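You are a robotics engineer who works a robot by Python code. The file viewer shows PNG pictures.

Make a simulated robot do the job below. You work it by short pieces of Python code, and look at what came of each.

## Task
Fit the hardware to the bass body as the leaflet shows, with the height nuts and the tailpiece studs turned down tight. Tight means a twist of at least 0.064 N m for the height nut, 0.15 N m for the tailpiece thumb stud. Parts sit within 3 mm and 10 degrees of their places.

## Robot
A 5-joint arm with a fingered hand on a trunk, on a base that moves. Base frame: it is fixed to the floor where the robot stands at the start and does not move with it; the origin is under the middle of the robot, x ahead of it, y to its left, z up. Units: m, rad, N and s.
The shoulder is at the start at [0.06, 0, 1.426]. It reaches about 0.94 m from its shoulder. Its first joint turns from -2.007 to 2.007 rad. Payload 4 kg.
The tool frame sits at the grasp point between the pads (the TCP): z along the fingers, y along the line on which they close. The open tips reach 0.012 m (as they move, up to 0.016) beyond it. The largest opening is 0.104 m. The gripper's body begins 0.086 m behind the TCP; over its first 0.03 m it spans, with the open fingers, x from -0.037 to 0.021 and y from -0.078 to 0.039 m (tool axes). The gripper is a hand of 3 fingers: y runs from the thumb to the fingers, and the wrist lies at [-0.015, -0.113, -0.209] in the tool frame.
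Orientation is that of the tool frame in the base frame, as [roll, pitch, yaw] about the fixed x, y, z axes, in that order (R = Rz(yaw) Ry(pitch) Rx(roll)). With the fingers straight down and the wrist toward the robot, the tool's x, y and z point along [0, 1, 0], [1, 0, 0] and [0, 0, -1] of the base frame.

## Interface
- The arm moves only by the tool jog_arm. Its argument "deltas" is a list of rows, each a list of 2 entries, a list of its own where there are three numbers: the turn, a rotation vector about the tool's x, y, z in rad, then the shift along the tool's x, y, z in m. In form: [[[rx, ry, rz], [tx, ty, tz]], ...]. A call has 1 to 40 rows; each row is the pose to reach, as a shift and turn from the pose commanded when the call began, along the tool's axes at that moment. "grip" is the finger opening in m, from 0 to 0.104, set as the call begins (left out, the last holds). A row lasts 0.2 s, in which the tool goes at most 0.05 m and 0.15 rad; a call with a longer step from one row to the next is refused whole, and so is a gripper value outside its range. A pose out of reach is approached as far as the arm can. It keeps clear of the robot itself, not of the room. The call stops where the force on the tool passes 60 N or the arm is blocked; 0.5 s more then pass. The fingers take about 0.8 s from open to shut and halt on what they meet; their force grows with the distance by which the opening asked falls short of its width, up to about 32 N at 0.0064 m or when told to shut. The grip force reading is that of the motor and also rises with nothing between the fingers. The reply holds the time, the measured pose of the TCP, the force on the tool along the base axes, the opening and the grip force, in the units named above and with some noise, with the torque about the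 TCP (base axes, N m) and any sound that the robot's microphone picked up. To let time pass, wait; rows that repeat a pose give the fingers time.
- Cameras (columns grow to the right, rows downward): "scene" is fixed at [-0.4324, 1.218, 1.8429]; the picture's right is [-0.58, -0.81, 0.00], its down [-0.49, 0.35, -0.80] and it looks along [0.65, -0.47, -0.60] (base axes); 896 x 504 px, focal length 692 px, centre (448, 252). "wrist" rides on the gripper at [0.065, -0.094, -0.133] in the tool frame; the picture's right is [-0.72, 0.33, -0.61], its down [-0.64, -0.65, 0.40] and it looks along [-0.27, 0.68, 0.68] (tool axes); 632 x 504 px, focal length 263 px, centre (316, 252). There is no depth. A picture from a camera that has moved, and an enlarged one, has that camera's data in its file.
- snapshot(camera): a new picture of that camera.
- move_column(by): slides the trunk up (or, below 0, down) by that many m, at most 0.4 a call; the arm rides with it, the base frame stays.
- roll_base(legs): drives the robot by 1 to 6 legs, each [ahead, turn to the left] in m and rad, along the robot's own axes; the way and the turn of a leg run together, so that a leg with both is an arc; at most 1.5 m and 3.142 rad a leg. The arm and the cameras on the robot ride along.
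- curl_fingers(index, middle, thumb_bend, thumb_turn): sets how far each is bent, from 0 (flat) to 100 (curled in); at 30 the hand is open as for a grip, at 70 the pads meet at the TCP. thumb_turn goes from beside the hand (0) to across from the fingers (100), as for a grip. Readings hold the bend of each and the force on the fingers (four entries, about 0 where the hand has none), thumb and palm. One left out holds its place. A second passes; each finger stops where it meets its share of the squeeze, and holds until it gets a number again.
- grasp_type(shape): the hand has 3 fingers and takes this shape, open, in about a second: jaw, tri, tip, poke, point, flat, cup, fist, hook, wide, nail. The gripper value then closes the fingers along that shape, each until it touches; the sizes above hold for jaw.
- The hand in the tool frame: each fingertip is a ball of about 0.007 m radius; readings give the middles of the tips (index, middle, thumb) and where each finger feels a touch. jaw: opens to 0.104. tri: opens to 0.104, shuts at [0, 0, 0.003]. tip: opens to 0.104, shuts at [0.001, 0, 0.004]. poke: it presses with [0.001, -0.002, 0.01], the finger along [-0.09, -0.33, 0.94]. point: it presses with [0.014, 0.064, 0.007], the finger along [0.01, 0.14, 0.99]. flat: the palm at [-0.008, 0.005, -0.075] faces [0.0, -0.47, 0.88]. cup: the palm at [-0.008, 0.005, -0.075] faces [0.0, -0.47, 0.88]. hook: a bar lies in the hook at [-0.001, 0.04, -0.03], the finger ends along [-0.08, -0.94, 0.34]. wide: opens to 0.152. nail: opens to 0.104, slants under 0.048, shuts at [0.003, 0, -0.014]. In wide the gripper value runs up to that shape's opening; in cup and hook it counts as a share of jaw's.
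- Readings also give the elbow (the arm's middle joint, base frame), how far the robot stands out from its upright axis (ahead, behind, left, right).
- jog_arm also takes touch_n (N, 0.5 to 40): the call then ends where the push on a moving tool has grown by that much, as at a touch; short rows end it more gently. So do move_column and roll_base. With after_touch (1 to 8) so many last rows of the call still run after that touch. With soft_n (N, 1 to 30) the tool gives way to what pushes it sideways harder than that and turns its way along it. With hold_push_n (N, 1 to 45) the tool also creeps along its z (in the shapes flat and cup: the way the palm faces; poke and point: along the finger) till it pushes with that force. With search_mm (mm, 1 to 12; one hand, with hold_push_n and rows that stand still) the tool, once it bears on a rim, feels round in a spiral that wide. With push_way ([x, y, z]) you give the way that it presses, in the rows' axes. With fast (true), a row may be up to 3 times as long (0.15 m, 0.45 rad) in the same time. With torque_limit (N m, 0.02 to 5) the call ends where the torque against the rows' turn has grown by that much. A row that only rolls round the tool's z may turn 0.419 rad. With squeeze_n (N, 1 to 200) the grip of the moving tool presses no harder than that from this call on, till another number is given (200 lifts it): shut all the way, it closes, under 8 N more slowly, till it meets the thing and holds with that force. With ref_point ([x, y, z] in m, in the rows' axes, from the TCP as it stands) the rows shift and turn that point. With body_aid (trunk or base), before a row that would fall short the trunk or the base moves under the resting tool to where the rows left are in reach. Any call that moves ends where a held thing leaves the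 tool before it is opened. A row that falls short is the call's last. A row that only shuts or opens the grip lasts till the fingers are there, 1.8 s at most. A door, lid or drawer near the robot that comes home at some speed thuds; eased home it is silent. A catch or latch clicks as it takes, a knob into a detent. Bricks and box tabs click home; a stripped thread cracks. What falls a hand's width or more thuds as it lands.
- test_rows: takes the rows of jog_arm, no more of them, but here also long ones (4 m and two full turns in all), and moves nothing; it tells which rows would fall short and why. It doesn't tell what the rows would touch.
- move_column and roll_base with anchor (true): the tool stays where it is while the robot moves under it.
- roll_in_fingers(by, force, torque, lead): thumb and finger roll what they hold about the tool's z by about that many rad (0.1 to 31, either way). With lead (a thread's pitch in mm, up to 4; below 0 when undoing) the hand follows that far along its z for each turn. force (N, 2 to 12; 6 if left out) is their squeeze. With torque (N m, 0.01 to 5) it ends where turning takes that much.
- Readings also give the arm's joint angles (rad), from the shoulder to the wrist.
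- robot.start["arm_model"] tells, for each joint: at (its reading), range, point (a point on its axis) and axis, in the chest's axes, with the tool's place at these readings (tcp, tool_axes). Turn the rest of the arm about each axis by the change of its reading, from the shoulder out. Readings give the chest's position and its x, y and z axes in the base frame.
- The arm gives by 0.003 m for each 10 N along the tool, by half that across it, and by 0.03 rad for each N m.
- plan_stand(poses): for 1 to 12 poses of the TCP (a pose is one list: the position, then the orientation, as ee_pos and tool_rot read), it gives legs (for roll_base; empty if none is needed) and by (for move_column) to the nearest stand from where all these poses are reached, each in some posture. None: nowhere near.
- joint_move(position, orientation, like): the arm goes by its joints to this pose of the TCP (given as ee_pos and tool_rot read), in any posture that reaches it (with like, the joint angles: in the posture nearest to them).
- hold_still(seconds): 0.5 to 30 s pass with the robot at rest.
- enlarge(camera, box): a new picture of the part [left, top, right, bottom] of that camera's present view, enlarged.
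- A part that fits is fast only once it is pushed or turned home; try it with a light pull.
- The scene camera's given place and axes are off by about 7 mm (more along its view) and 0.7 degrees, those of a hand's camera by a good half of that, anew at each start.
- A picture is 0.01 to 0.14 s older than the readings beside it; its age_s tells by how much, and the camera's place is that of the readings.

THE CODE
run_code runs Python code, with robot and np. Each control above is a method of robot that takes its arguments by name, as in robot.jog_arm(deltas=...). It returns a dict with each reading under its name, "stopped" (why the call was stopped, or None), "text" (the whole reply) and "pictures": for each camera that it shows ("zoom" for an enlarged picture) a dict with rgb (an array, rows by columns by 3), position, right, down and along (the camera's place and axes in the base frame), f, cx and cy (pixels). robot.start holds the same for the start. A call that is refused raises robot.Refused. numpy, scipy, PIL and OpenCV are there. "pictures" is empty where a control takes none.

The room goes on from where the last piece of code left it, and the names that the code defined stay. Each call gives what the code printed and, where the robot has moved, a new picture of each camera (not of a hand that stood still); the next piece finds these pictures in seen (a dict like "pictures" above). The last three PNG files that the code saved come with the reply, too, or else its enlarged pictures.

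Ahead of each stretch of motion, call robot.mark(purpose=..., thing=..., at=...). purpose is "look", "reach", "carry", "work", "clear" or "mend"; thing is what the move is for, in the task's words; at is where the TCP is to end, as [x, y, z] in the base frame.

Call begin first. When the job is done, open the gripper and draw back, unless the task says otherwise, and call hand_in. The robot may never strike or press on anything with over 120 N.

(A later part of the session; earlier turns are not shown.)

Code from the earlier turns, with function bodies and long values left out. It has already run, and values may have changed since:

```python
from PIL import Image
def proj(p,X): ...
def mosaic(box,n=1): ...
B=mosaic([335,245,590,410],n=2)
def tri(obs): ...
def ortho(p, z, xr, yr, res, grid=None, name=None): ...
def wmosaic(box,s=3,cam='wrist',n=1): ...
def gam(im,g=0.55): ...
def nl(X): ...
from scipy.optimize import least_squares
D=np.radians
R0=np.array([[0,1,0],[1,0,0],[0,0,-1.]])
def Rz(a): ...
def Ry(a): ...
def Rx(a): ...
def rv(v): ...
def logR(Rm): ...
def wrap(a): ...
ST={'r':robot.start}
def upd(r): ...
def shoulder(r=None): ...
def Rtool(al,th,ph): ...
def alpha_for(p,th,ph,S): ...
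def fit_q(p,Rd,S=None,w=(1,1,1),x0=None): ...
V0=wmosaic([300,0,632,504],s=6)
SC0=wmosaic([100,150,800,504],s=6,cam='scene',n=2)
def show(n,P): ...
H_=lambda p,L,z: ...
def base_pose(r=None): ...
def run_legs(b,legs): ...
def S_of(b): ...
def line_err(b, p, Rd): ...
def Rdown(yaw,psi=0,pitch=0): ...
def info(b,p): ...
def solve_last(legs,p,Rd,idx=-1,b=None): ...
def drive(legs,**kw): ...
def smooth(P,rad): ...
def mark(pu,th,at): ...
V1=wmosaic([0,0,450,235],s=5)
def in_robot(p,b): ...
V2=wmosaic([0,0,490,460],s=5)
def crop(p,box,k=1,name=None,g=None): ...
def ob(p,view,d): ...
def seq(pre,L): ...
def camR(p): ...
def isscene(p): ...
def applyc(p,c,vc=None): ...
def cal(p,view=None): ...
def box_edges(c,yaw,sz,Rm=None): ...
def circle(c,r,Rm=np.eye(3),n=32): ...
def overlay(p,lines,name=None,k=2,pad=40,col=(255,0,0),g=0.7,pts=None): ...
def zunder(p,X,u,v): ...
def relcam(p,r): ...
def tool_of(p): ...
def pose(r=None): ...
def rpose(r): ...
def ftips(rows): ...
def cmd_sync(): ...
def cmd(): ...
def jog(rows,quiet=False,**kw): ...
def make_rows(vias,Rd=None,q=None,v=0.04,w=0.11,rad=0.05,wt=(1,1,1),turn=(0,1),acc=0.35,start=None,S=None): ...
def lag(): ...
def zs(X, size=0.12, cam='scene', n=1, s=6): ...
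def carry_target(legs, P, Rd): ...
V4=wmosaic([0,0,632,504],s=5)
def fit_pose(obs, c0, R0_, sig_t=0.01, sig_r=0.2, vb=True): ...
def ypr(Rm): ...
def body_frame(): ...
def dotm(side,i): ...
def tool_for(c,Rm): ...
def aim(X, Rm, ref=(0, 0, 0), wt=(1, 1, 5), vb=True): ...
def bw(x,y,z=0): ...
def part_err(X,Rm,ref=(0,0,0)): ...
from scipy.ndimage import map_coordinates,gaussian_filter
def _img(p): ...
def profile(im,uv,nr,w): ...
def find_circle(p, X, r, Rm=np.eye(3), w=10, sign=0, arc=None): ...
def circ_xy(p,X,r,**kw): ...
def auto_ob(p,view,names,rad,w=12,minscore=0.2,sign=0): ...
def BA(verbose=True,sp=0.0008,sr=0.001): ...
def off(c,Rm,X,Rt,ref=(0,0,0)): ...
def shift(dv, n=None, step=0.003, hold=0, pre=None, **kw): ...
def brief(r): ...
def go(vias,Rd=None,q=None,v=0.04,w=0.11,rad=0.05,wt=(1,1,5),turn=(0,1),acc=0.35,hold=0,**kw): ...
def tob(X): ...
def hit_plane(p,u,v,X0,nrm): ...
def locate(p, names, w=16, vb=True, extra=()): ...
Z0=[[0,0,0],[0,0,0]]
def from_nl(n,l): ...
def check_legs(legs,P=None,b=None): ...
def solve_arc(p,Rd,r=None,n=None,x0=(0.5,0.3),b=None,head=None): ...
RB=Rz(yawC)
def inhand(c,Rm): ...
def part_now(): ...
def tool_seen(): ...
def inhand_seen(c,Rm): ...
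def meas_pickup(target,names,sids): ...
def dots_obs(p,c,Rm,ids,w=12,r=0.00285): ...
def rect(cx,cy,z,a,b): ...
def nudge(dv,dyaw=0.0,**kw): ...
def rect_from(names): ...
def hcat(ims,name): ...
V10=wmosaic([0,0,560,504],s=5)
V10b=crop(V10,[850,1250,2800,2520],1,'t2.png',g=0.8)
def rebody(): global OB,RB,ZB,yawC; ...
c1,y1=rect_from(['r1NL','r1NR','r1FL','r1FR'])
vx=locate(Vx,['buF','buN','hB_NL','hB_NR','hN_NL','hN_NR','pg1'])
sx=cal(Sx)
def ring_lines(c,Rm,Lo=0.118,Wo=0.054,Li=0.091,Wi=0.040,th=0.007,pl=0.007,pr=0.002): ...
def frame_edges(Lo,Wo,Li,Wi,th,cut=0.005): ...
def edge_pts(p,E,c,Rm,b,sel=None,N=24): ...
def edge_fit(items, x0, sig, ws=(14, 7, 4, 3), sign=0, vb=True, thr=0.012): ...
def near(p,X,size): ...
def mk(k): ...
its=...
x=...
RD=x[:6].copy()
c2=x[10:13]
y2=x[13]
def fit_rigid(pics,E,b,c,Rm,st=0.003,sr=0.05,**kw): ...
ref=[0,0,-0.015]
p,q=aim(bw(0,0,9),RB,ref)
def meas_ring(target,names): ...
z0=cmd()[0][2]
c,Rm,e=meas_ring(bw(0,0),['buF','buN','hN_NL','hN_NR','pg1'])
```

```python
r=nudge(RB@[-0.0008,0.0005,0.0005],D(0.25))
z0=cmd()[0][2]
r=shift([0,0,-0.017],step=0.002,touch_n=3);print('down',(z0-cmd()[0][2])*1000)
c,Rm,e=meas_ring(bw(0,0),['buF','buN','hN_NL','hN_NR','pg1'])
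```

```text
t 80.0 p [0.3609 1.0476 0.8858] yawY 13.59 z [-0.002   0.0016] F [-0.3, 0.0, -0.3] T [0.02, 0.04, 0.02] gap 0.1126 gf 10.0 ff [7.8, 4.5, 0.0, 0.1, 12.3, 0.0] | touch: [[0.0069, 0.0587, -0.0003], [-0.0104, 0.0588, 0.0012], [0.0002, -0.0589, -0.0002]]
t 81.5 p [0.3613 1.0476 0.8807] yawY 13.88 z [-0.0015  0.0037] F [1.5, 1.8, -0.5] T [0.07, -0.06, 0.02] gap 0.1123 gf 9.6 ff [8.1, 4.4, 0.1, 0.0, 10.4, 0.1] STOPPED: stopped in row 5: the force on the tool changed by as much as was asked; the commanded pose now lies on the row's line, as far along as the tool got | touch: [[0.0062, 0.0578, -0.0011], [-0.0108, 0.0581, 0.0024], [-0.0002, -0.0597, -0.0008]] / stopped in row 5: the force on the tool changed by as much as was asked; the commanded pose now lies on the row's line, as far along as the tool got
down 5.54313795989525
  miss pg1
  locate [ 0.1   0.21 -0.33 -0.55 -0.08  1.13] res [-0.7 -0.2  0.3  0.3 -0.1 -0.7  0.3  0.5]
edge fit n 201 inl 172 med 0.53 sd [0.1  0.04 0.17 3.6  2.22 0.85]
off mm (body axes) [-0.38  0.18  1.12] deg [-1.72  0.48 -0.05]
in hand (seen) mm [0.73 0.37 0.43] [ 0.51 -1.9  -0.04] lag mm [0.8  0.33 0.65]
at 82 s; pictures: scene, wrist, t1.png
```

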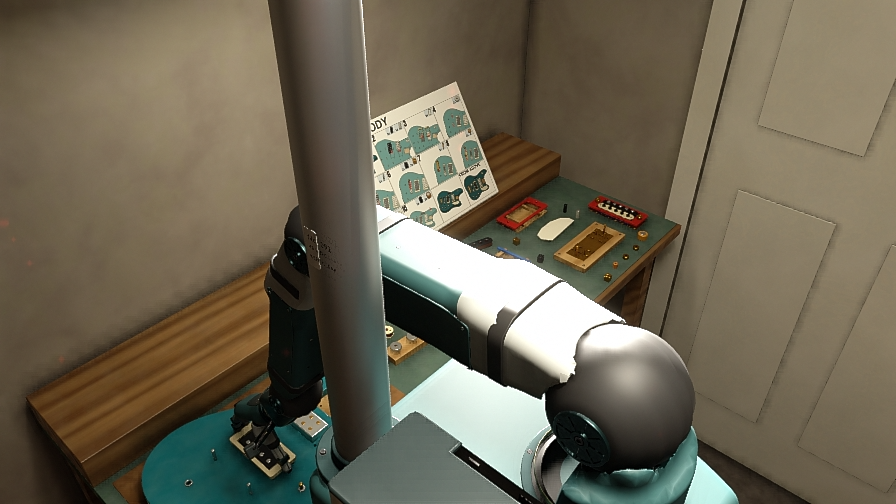

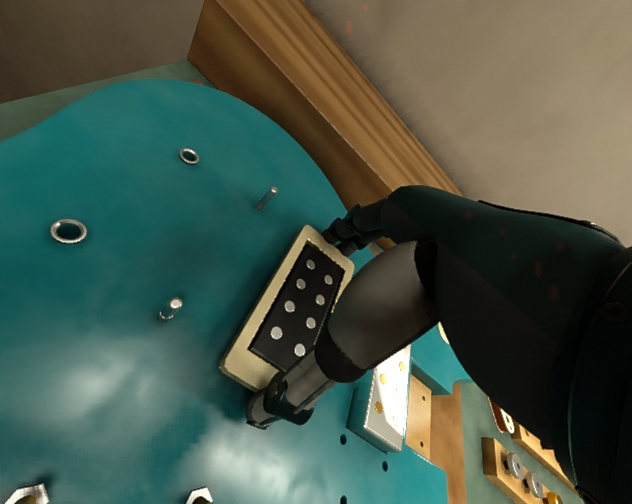

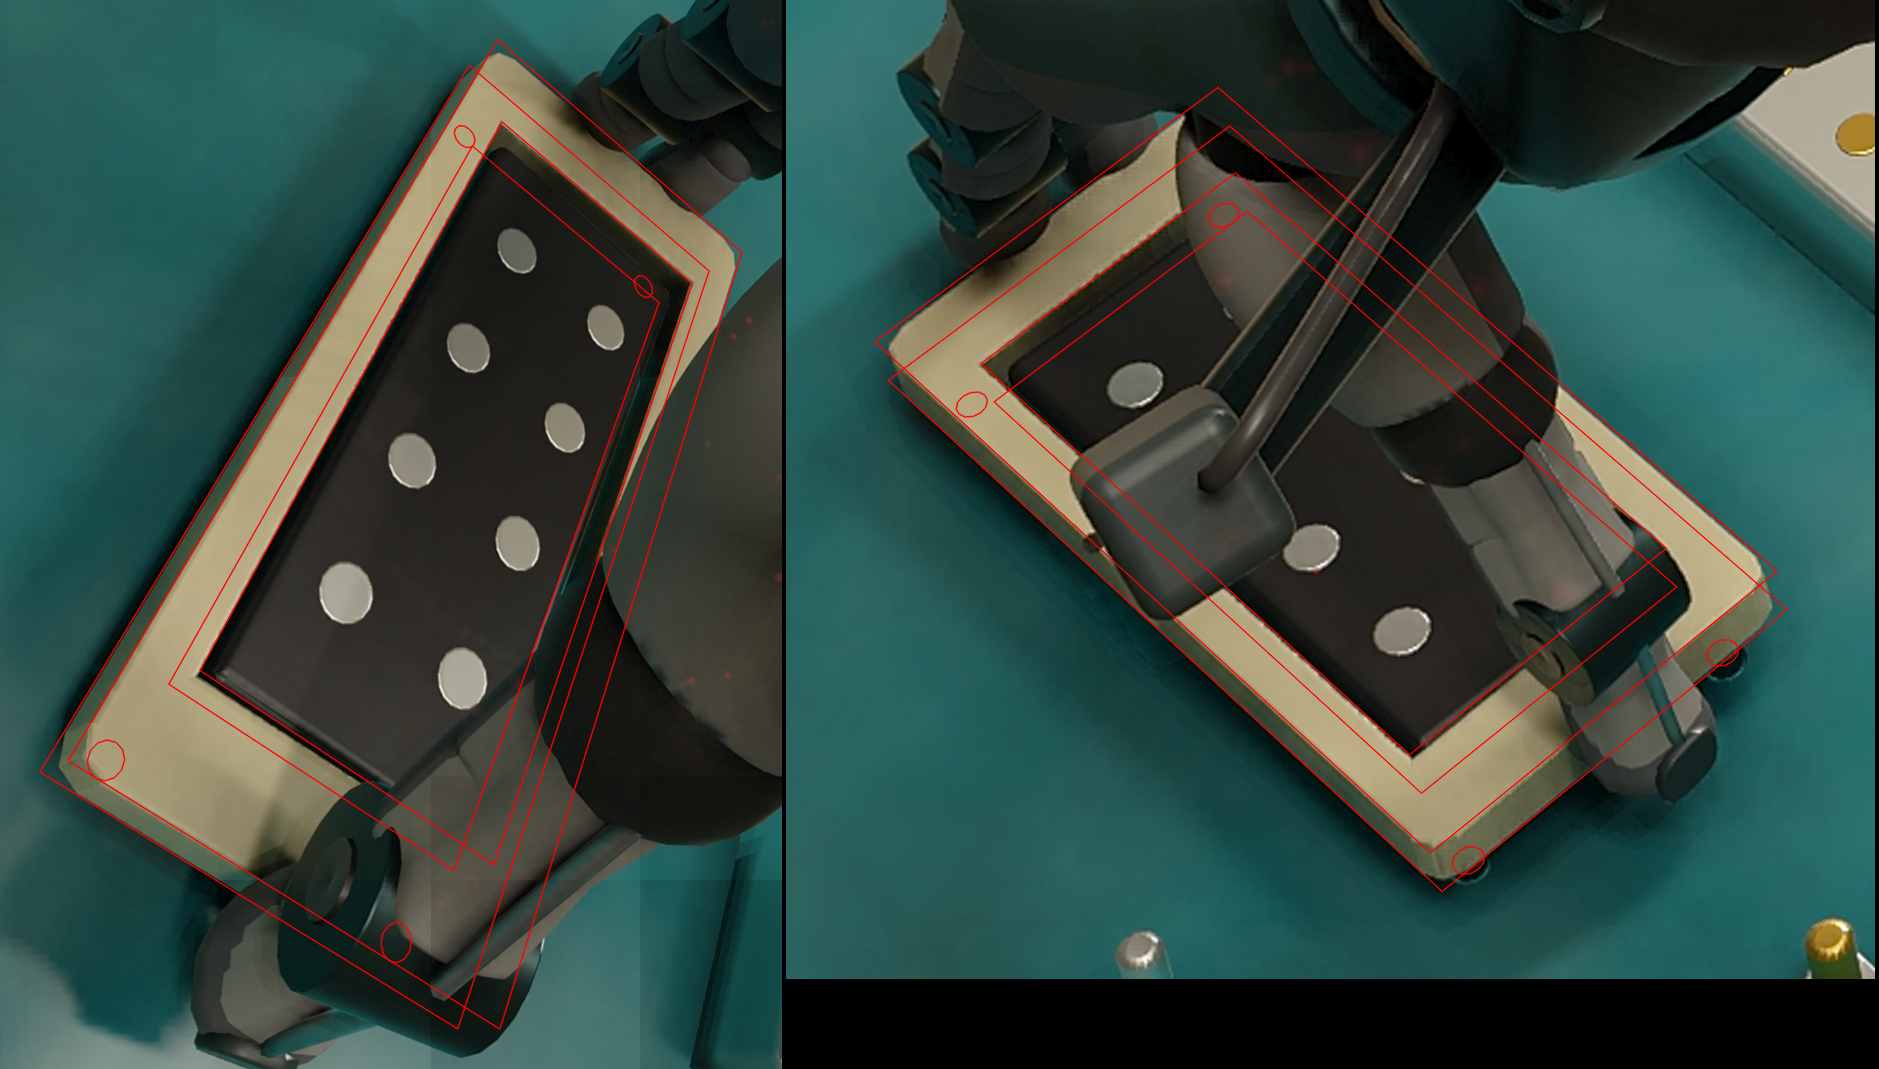

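```python
z0=cmd()[0][2]
r=shift([0,0,-0.008],pre=RB@[0.0004,0,0],step=0.0016,hold=1,touch_n=9);print('down',(z0-cmd()[0][2])*1000,r['fingertips'])
c,Rm,e=meas_ring(bw(0,0),['buF','buN','hN_NL','hN_NR'])
```

```text
t 82.9 p [0.3617 1.0483 0.8767] yawY 14.16 z [ 0.003  -0.0013] F [-0.1, -0.7, 7.1] T [0.0, -0.03, 0.05] gap 0.1121 gf 10.0 ff [8.1, 3.9, 0.0, 0.0, 12.1, 0.1] | touch: [[0.0067, 0.0582, -0.0005], [-0.011, 0.0583, 0.0016], [-0.0002, -0.0606, -0.0015]]
down 8.016195741272991 [[0.0064, 0.0633, -0.0002], [-0.0111, 0.0625, 0.0023], [-0.0001, -0.0652, -0.0014]]
  locate [ 0.69  1.09  0.42 -0.05 -0.4   0.38] res [-0.4 -0.5  0.2  0.3 -0.2 -1.1  0.2  0.9]
edge fit n 144 inl 113 med 0.39 sd [0.17 0.06 0.25 4.17 3.14 1.43]
off mm (body axes) [ 4.22 -0.38 -7.65] deg [ 3.32 -0.07  0.14]
in hand (seen) mm [-0.68  4.48  5.29] [0.09 3.39 0.07] lag mm [ 0.7  -0.    4.73]
at 83 s; pictures: scene, wrist, t1.png
```

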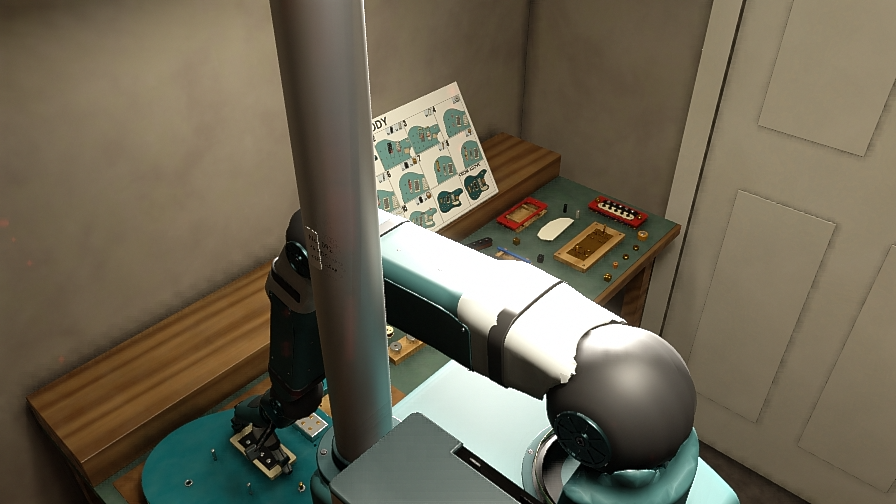

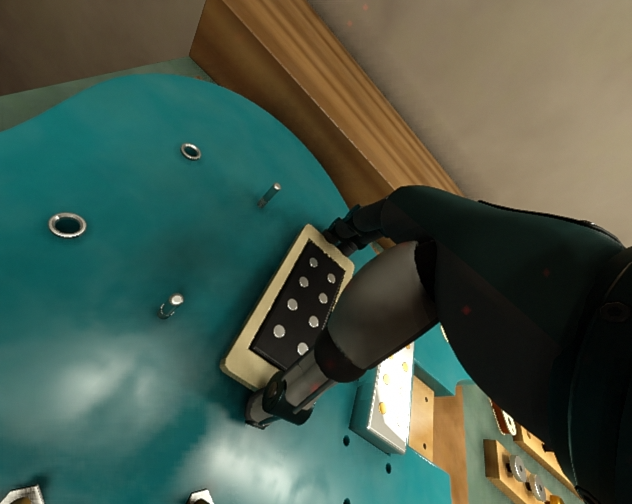

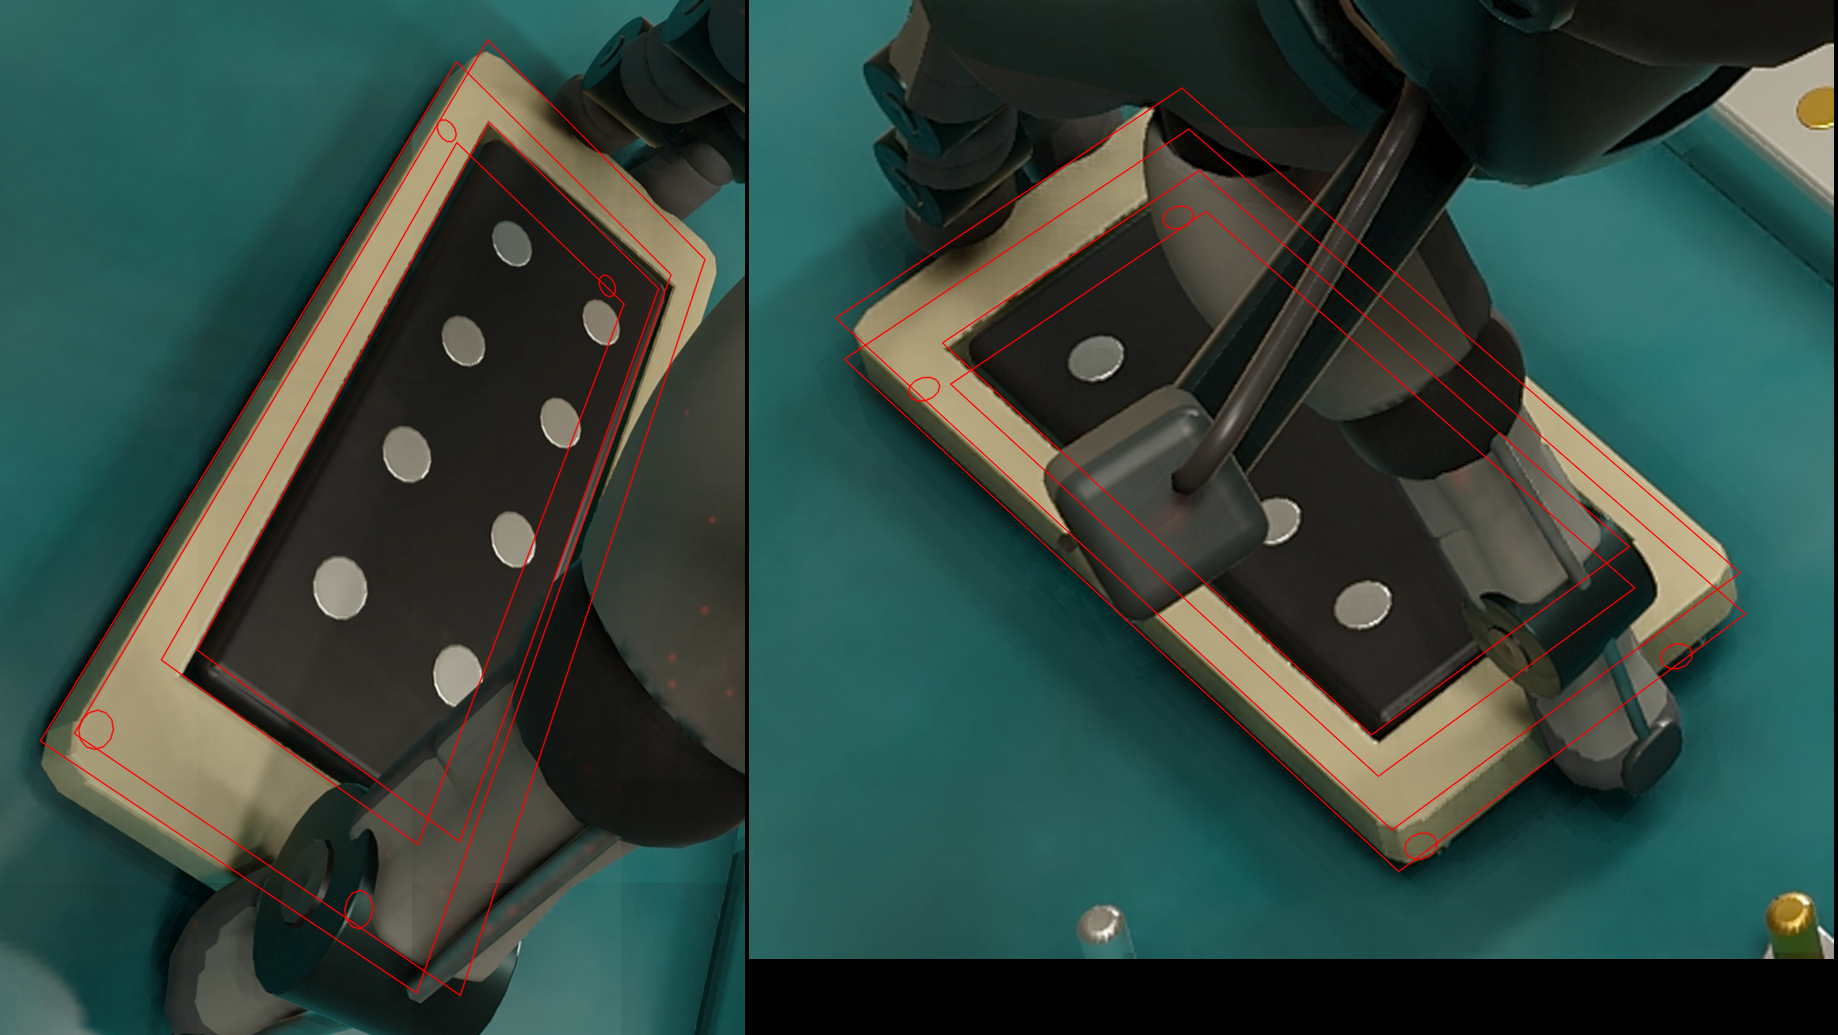

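```python
ST['ih']=(np.array([0.0006,0.0003,0.0]),R0.T@Rz(0) if False else rv(D(np.array([0.4,-0.8,0.0])))@R0)
def part_seen():
    pp,RR_=tool_seen();t,Q=ST['ih'];return pp+RR_@t,RR_@Q
def meas_ring(target,names,keep=True):
    pose();Vx=wmosaic([40,130,420,470],s=5);vx=locate(Vx,names)
    c,Rm=part_seen();Sx=zs(c,0.2,n=2);sx=cal(Sx)
    c,Rm=fit_rigid([near(vx,c,0.12),sx],frame_edges(*RD[:5]),RD[5],c,Rm,sign=-1,st=0.001,sr=0.03);e=off(c,Rm,target,RB,ref)
    if keep: inhand_seen(c,Rm)
    hcat([overlay(vx,ring_lines(c,Rm,th=0.008),k=1),overlay(sx,ring_lines(c,Rm,th=0.008),k=2.2)],'t1.png');ST['sx']=sx;ST['vx']=vx;return c,Rm,e
c,Rm,e=meas_ring(bw(0,0),['buF','buN','hN_NL','hN_NR'])
Image.fromarray(gam(crop(near(ST['sx'],bw(-53,0,0),0.035),[0,0,999,999],5)['rgb'],0.5)).save('t2.png')
```

```text
miss hN_NR
  locate [ 0.75  1.04  0.37  0.18 -0.36  0.83] res [-0.2 -0.4  0.1  0.2  0.1 -0.1]
edge fit n 189 inl 173 med 0.34 sd [0.09 0.03 0.16 3.4  1.75 0.81]
off mm (body axes) [-0.17  0.12 -1.89] deg [-0.6   0.46 -0.  ]
in hand (seen) mm [ 0.84  0.18 -0.57] [ 0.62 -0.54  0.23] lag mm [0.77 0.02 4.67]
at 83 s; pictures: t1.png, t2.png
```

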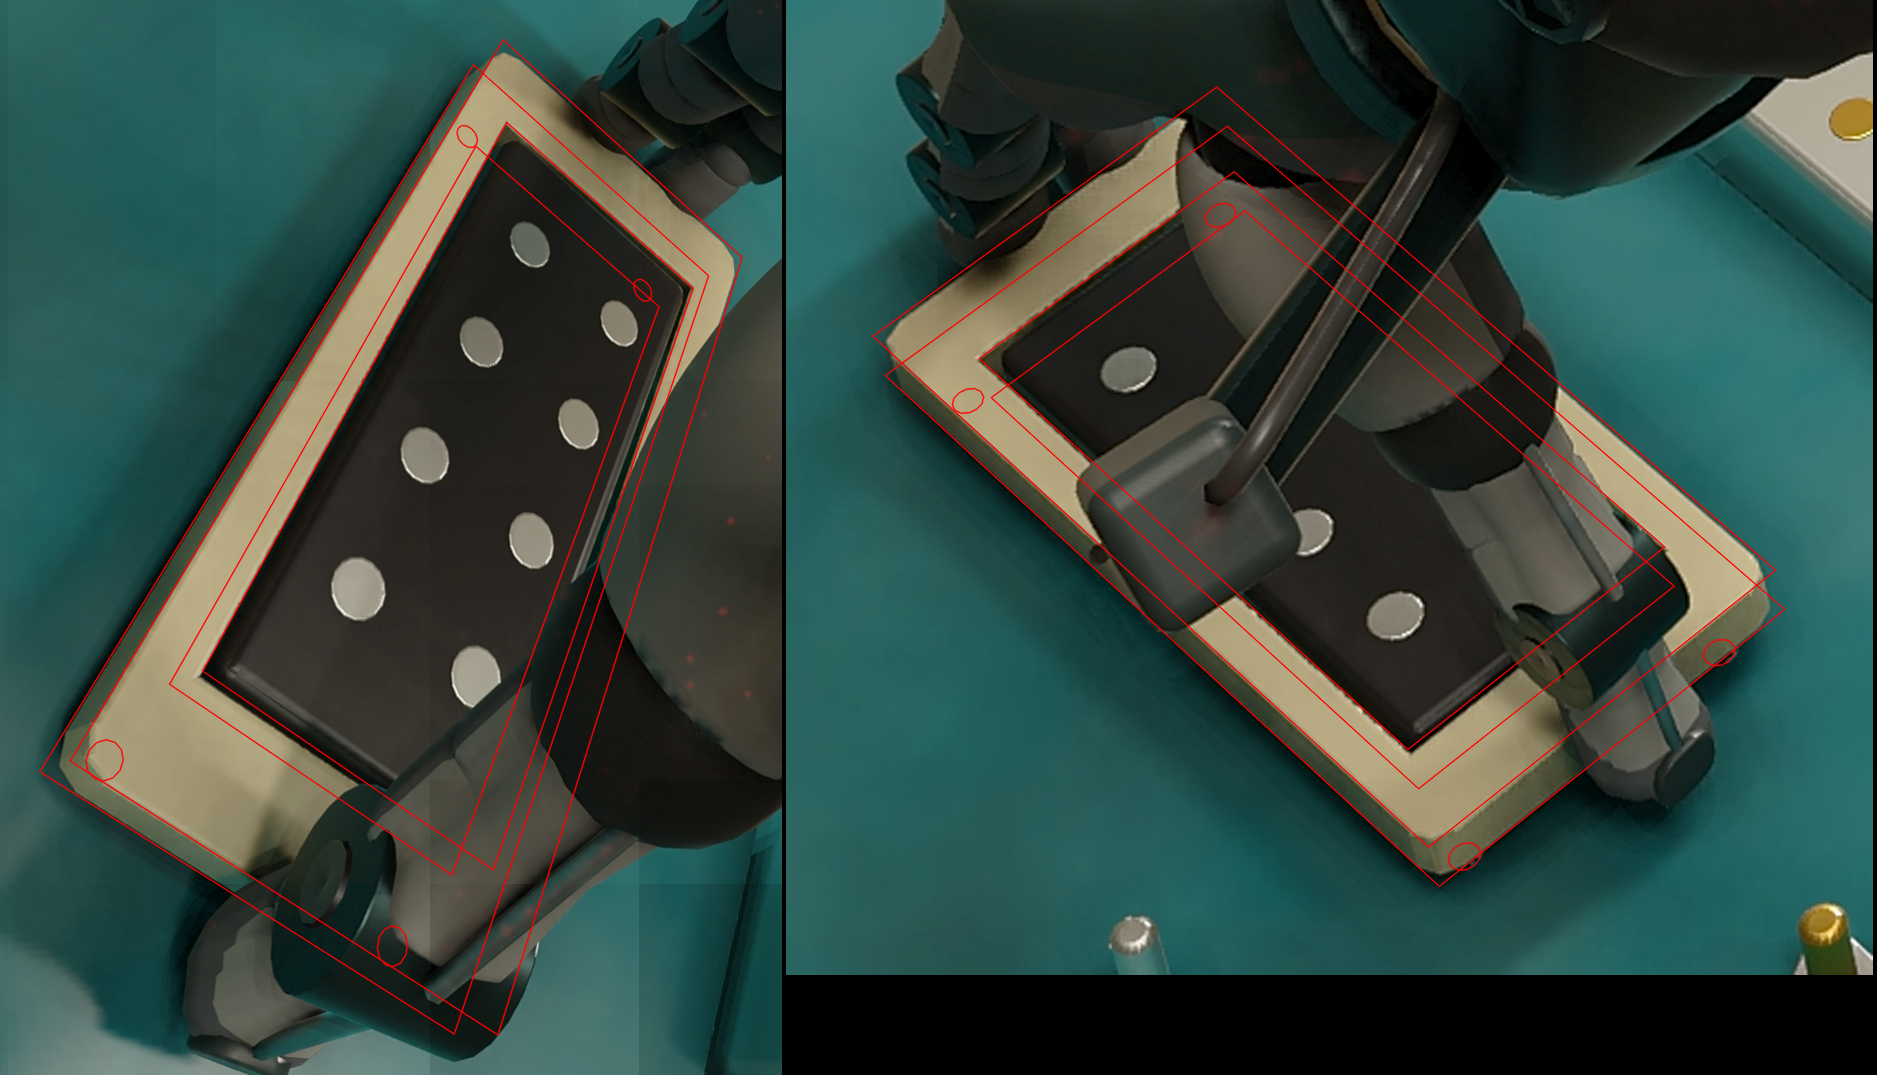

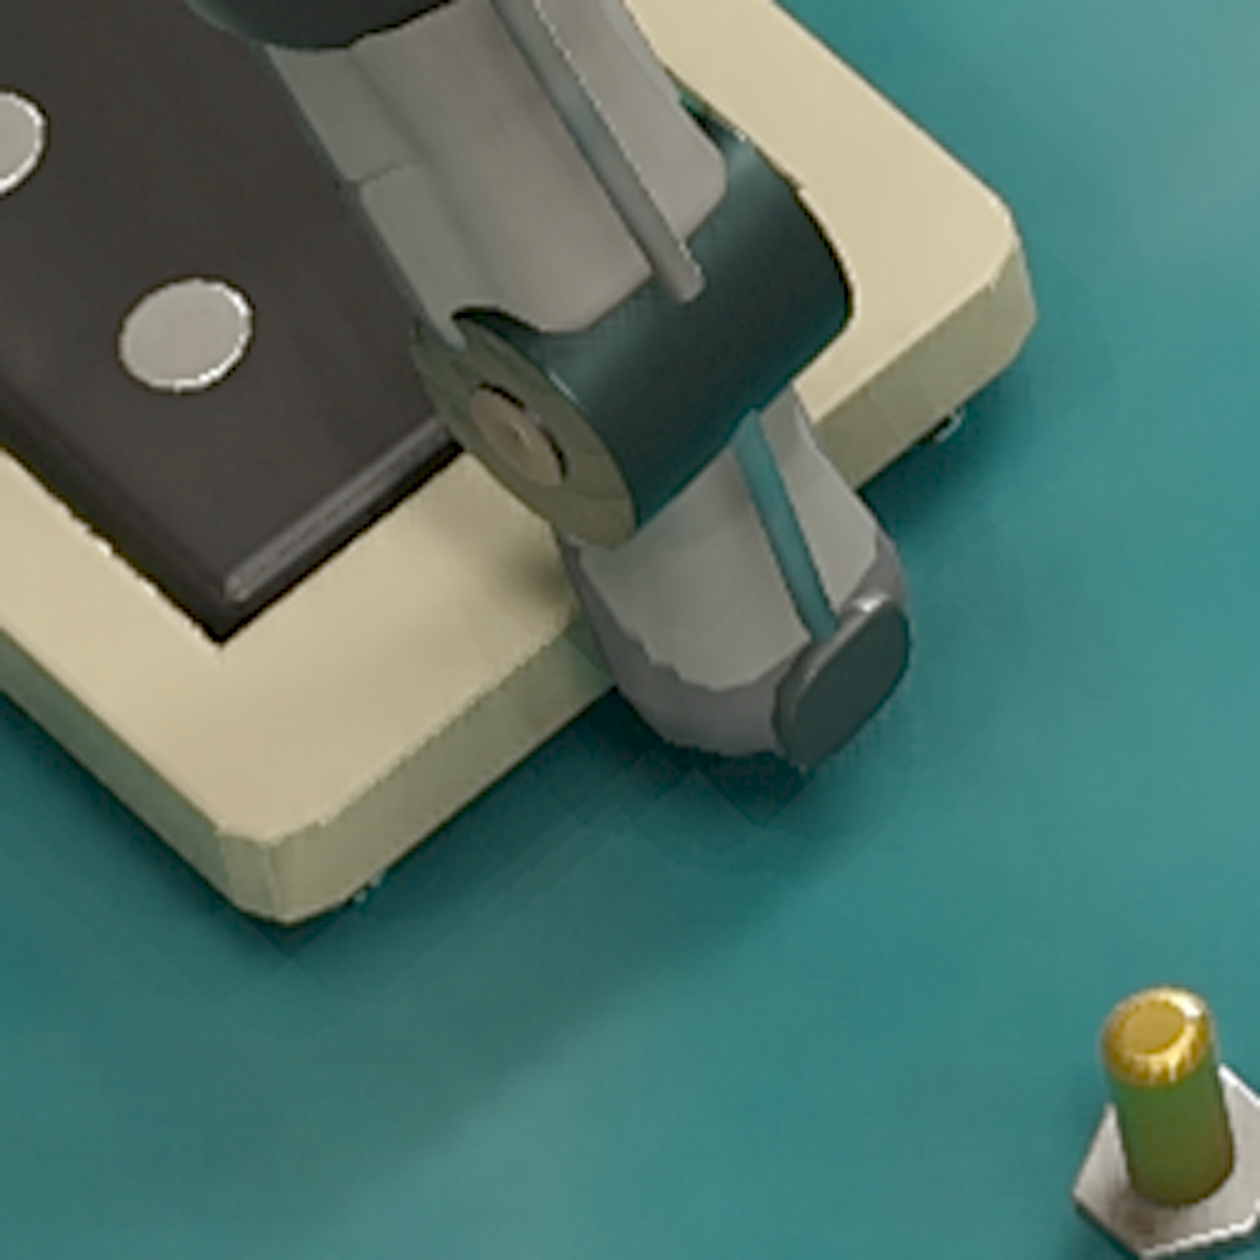

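```python
def press_ring(yb,force=22):
    p0,_=cmd();pt,_=tool_seen()
    mark('work','pickup ring',bw(0,yb,20))
    r=shift([0,0,pt[2]-p0[2]-0.0003],n=1,quiet=True)
    r=jog([Z0],grip=0.124,quiet=True)
    P=bw(0.3,yb+1.0,29)
    r=go([P],Rd=RB@Ry(D(0.9))@R0,v=0.015)
    r=jog([Z0],grip=0.094);print(r['fingertips']);pp,RR_=cmd();print(np.round([tob(pp+RR_@np.array(t)) for t in r['fingertips']],1))
press_ring(0)
```

```text
t 85.5 p [0.3619 1.0492 0.8938] yawY 13.94 z [-0.0127 -0.0011] F [0.7, 0.2, 0.0] T [-0.01, -0.04, -0.02] gap 0.1253 gf 0.1 ff [0.0, 0.1, 0.1, 0.0, 0.0, 0.1] | 
t 87.0 p [0.3619 1.0491 0.8936] yawY 14.05 z [-0.0139 -0.0004] F [0.2, -0.1, 1.1] T [0.01, 0.02, -0.01] gap 0.0935 gf 0.0 ff [0.0, 0.0, 0.0, 0.1, 0.0, 0.1] | mean force: [-0.02, 0.09, -0.17]
[[0.0057, 0.0525, 0.0041], [-0.011, 0.0538, 0.004], [0.0008, -0.0531, 0.0033]]
[[ 52.7   6.7  24.1]
 [ 54.  -10.   24.1]
 [-52.8   1.8  26.5]]
at 87 s; pictures: scene, wrist
```

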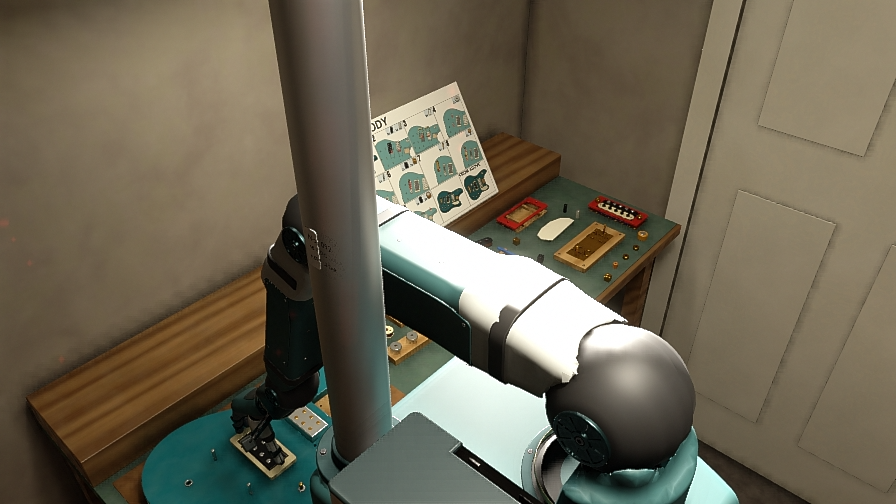

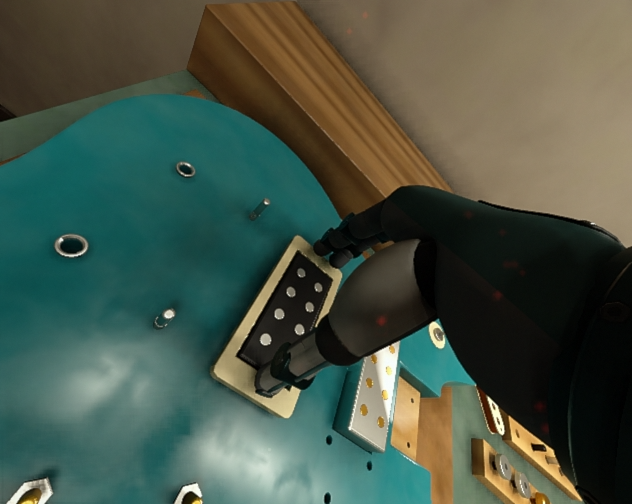

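```python
r=go([bw(0.3,1.0,25.5)],Rd=RB@Ry(D(-0.4))@R0,squeeze_n=200,quiet=True)
r=jog([Z0]*7,hold_push_n=22);print(r['fingertips']);pp,RR_=rpose(r);print(np.round([tob(pp+RR_@np.array(t)) for t in r['fingertips']],1))
def meas_static(c0,Rm0,E,b,names,wrist=True,**kw):
    pics=[]
    if wrist:
        pose();Vx=wmosaic([40,130,420,470],s=5);vx=locate(Vx,names);pics.append(near(vx,c0,0.12));ST['vx']=vx
    Sx=zs(c0,0.2,n=2);sx=cal(Sx);pics.append(sx);ST['sx']=sx
    return fit_rigid(pics,E,b,c0,Rm0,**kw),pics
(c,Rm),pics=meas_static(bw(0,0,10),RB,frame_edges(*RD[:5]),RD[5],['buF','buN','hN_NL','hN_NR'],st=[0.0003,0.0003,0.003],sr=[0.03,0.03,0.003],sign=-1,ws=(22,10,5,3));off(c,Rm,bw(0,0),RB)
hcat([overlay(p,ring_lines(c,Rm,th=0.008),k=k) for p,k in zip(pics,(1,2.2))],'t1.png')
```

```text
t 89.7 p [0.3634 1.0483 0.883 ] yawY 14.11 z [0.028 0.006] F [-4.8, 0.9, 23.9] T [0.01, -0.59, 0.02] gap 0.0939 gf 0.0 ff [0.1, 17.6, 0.1, 0.0, 6.9, 0.1] | mean force: [-2.32, 0.66, 15.29] / touch: [-, [-0.0098, 0.0555, 0.0116], [-0.0003, -0.056, 0.0077]] / heard: snap
[[0.0062, 0.0546, 0.0043], [-0.0107, 0.0532, 0.0042], [0.0001, -0.0564, 0.0035]]
[[ 56.4   6.5  16.1]
 [ 55.  -10.4  16.2]
 [-54.6   0.   13.7]]
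  miss hN_NR
  locate [ 0.58  0.16 -0.01 -0.05 -0.3   1.11] res [-0.2 -0.3  0.1  0.3  0.1 -0.2]
edge fit n 164 inl 146 med 0.31 sd [0.05 0.04 0.09 2.54 1.35 1.  ]
off mm (body axes) [-0.04 -0.03  8.31] deg [ 0.12 -0.07  0.07]
at 90 s; pictures: scene, wrist, t1.png
```

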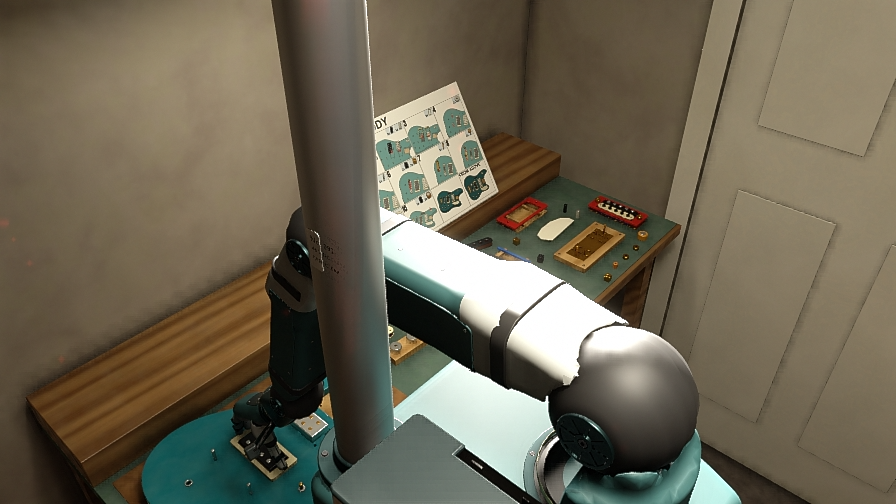

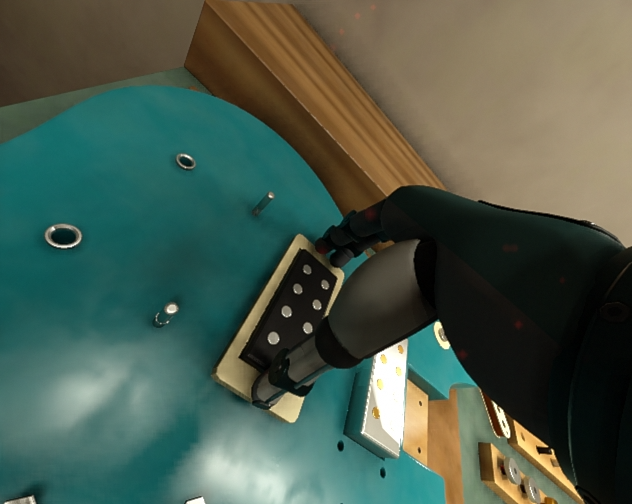

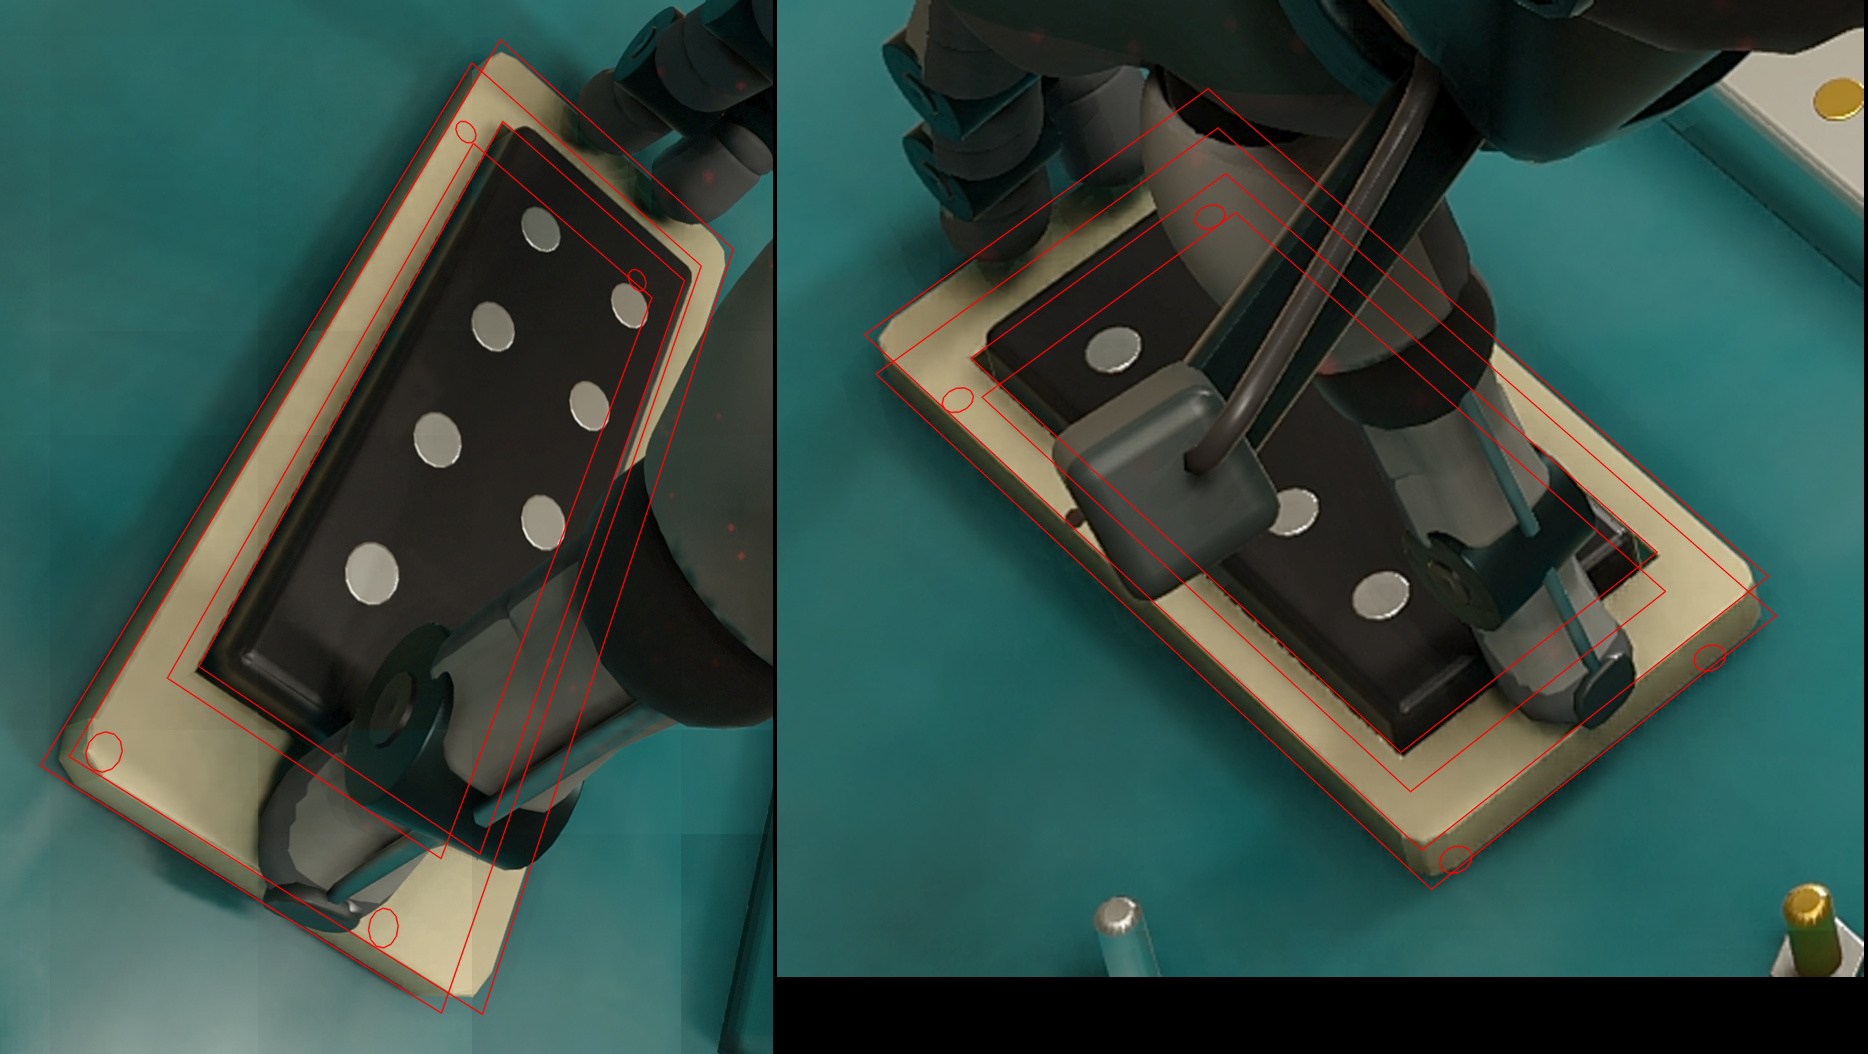

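```python
def polar_vias(p0,p1,n=8,sgn=None,S=None,rmid=None):
    S=shoulder() if S is None else S;h=base_pose()[2]
    a0,a1=[h+wrap(np.arctan2(p[1]-S[1],p[0]-S[0])-h) for p in(p0,p1)];r0,r1=[np.linalg.norm(np.asarray(p)[:2]-S[:2]) for p in(p0,p1)]
    out=[]
    for t in np.linspace(0,1,n+1)[1:]:
        a=a0+(a1-a0)*t;r=r0+(r1-r0)*t
        if rmid: r+=(rmid-(r0+r1)/2)*np.sin(np.pi*t)
        out.append(np.array([S[0]+r*np.cos(a),S[1]+r*np.sin(a),p0[2]+(p1[2]-p0[2])*t]))
    return out
Ph=np.r_[c2[:2],0.905];Rh=Rdown(y2)
def plan2(legs,Ph,Rh,r):
    b=base_pose()
    def mkl(x): return [[x[0],legs[0][1]],[x[1],legs[1][1]]]
    def f(x):
        c=run_legs(b,mkl(x));return [10*line_err(c,Ph,Rh),np.linalg.norm(np.asarray(Ph)[:2]-S_of(c)[:2])-r]
    s=least_squares(f,[legs[0][0],legs[1][0]]);L=mkl(s.x.tolist());print('legs',np.round(L,3).tolist(),s.fun);info(run_legs(b,L),Ph);return L
legs=plan2([[0.35,D(83)],[0.15,0]],Ph,Rh,0.46)
Pc,Rc=carry_target(legs,Ph,Rh);print(Pc,nl(Pc));check_legs(legs,Pc)
p0,_=cmd();vias=[p0+[0,0,0.06]];vias+=polar_vias(vias[0],Pc+[0,0,0.015],rmid=0.4)
rows=make_rows(vias,Rd=Rc,v=0.047,w=0.14);print(len(rows),robot.test_rows(deltas=rows)['text'])
```

```text
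legs [[0.305, 1.449], [0.206, 0.0]] [0. 0.]
base nl [0.4049 0.7377] head -7.4 r 0.46 q1 -73.7
[-0.6024  0.6628  0.905 ] [-0.4251  0.7883]
  clear {'legL': 0.066, 'legR': 0.634, 'wall': 0.778, 'edge': 0.045, 'stool': 0.31}
  hand nl [[-0.43, 0.79], [-0.32, 0.57], [-0.14, 0.4], [0.09, 0.31], [0.33, 0.3], [0.33, 0.3], [0.38, 0.3], [0.43, 0.29], [0.48, 0.28], [0.54, 0.28]]
31 every row is in reach
fingertips at the last pose, as now bent (base frame): [[-0.647, 0.632, 0.915], [-0.654, 0.648, 0.915], [-0.553, 0.689, 0.916]]
at 90 s; pictures: scene, wrist
```

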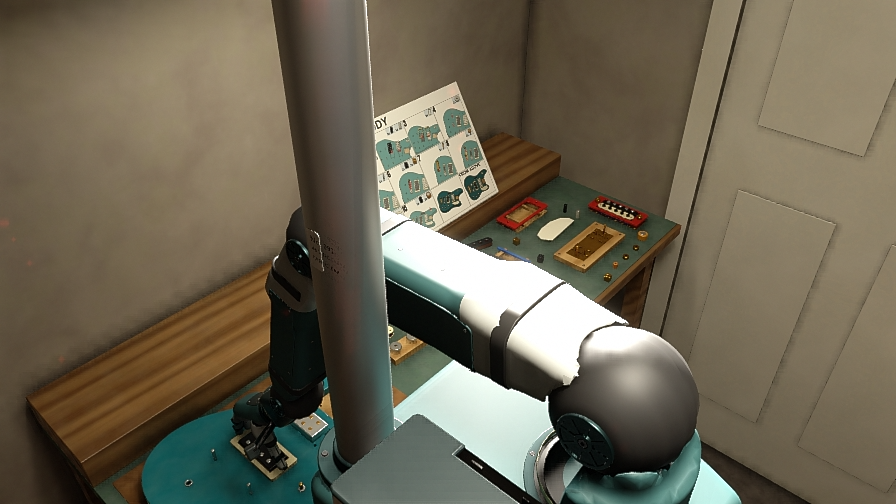

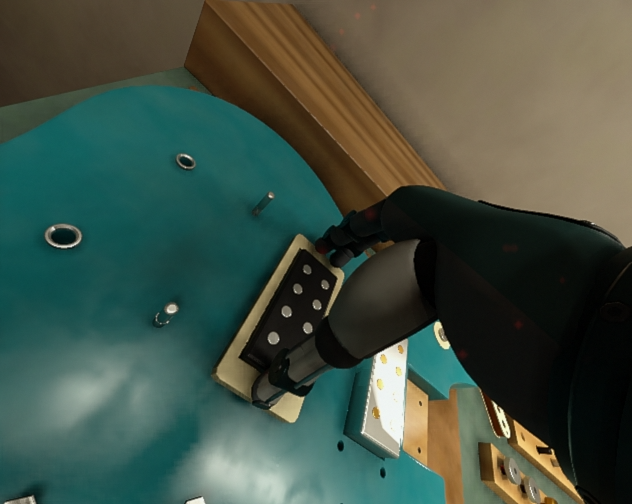

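```python
legs=plan2([[0.35,D(88)],[0.15,0]],Ph,Rh,0.47)
Pc,Rc=carry_target(legs,Ph,Rh);check_legs(legs,Pc)
vias=[p0+[0,0,0.06]];vias+=polar_vias(vias[0],Pc+[0,0,0.005],rmid=0.4)
mark('reach','pickup ring',np.r_[c2[:2],0.833])
r=go(vias,Rd=Rc,v=0.047,w=0.14)
legs=plan2(legs,Ph,Rh,0.47);r=drive(legs);print(line_err(base_pose(),Ph,Rh));check_legs([[0,0]])
```

```text
legs [[0.343, 1.536], [0.172, 0.0]] [-0.  0.]
base nl [0.4033 0.7424] head -2.4 r 0.47 q1 -78.7
  clear {'legL': 0.062, 'legR': 0.639, 'wall': 0.782, 'edge': 0.058, 'stool': 0.31}
  hand nl [[-0.44, 0.83], [-0.34, 0.58], [-0.15, 0.39], [0.1, 0.29], [0.36, 0.28], [0.36, 0.28], [0.41, 0.28], [0.45, 0.28], [0.49, 0.28], [0.54, 0.28]]
t 96.7 p [-0.6303  0.6966  0.9094] yawY -157.09 z [-0.0005 -0.0002] F [-0.3, 0.0, 0.1] T [-0.01, 0.03, -0.02] gap 0.0943 gf 0.1 ff [0.0, 0.1, 0.0, 0.0, 0.1, 0.0] | 
legs [[0.341, 1.536], [0.171, 0.0]] [0. 0.]
base nl [0.4033 0.7424] head -2.4 r 0.47 q1 -78.7
t 102.5 p [0.4567 0.4048 0.9093] yawY -68.46 z [-0.0021 -0.0002] F [0.3, -0.3, 0.0] T [0.0, -0.07, -0.01] gap 0.0943 gf 0.0 ff [0.0, 0.0, 0.0, 0.0, 0.1, 0.0] | cut short: leg 1
  base [0.2115 0.8247 0.2135] [0.4038 0.7495] -1.6980862407077728
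-0.001549438563193145
  clear {'legL': 0.055, 'legR': 0.646, 'wall': 0.79, 'edge': 0.059, 'stool': 0.305}
at 102 s; pictures: scene, wrist
```

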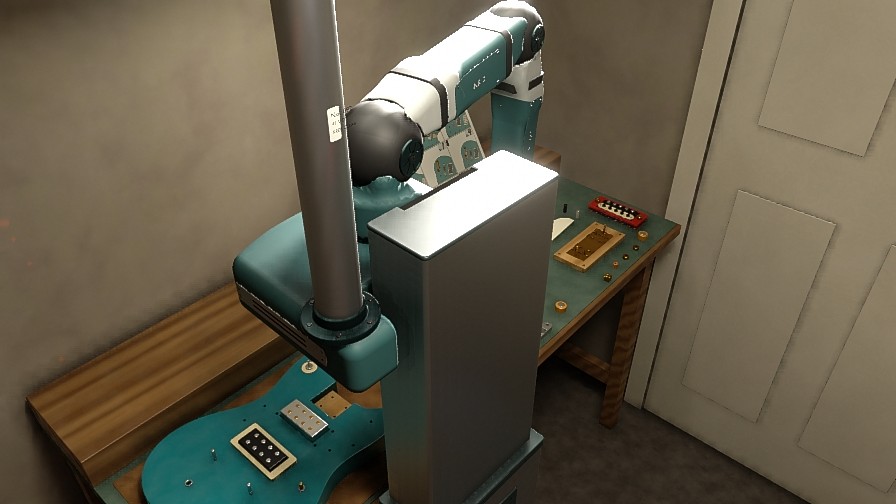

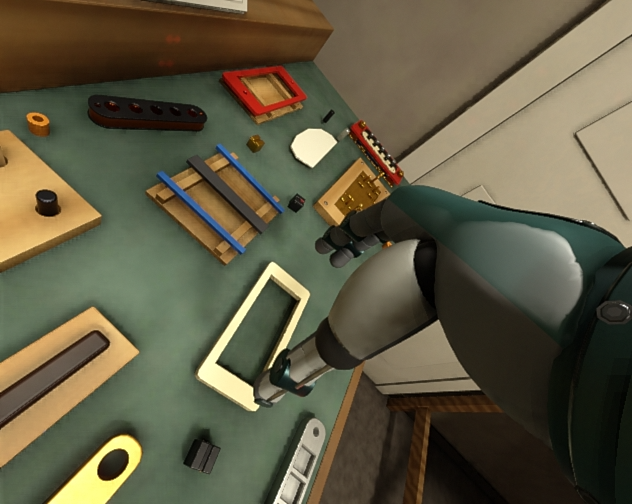

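```python
print([l for l in r['text'].split('\n') if 'cut' in l or 'heard' in l])
pose();V11=wmosaic([0,60,420,504],s=5);v11=cal(V11)
c,Rm=fit_rigid([near(v11,c2,0.11)],frame_edges(*RD[:5]),RD[5],c2,Rz(y2),st=[0.003,0.003,0.001],sr=[0.002,0.002,0.02],sign=-1,ws=(20,8,4));print(c,ypr(Rm),c2,np.degrees(y2))
print('saddle',nl(tri([(cal(B),1019,458),(cal(V10b,'V10'),1187,665)])[0]))
V11a=crop(V11,[0,0,1990,1990],1,'t1.png',g=0.75)
```

```text
['cut short: leg 1']
edge fit n 179 inl 177 med 0.29 sd [0.04 0.09 0.23 2.62 2.71 0.86]
[0.4512 0.3969 0.8353] [-69.13   0.16   0.39] [0.4535 0.3964 0.834 ] -69.04375249048964
saddle [0.5168 0.3678]
at 102 s; pictures: t1.png
```

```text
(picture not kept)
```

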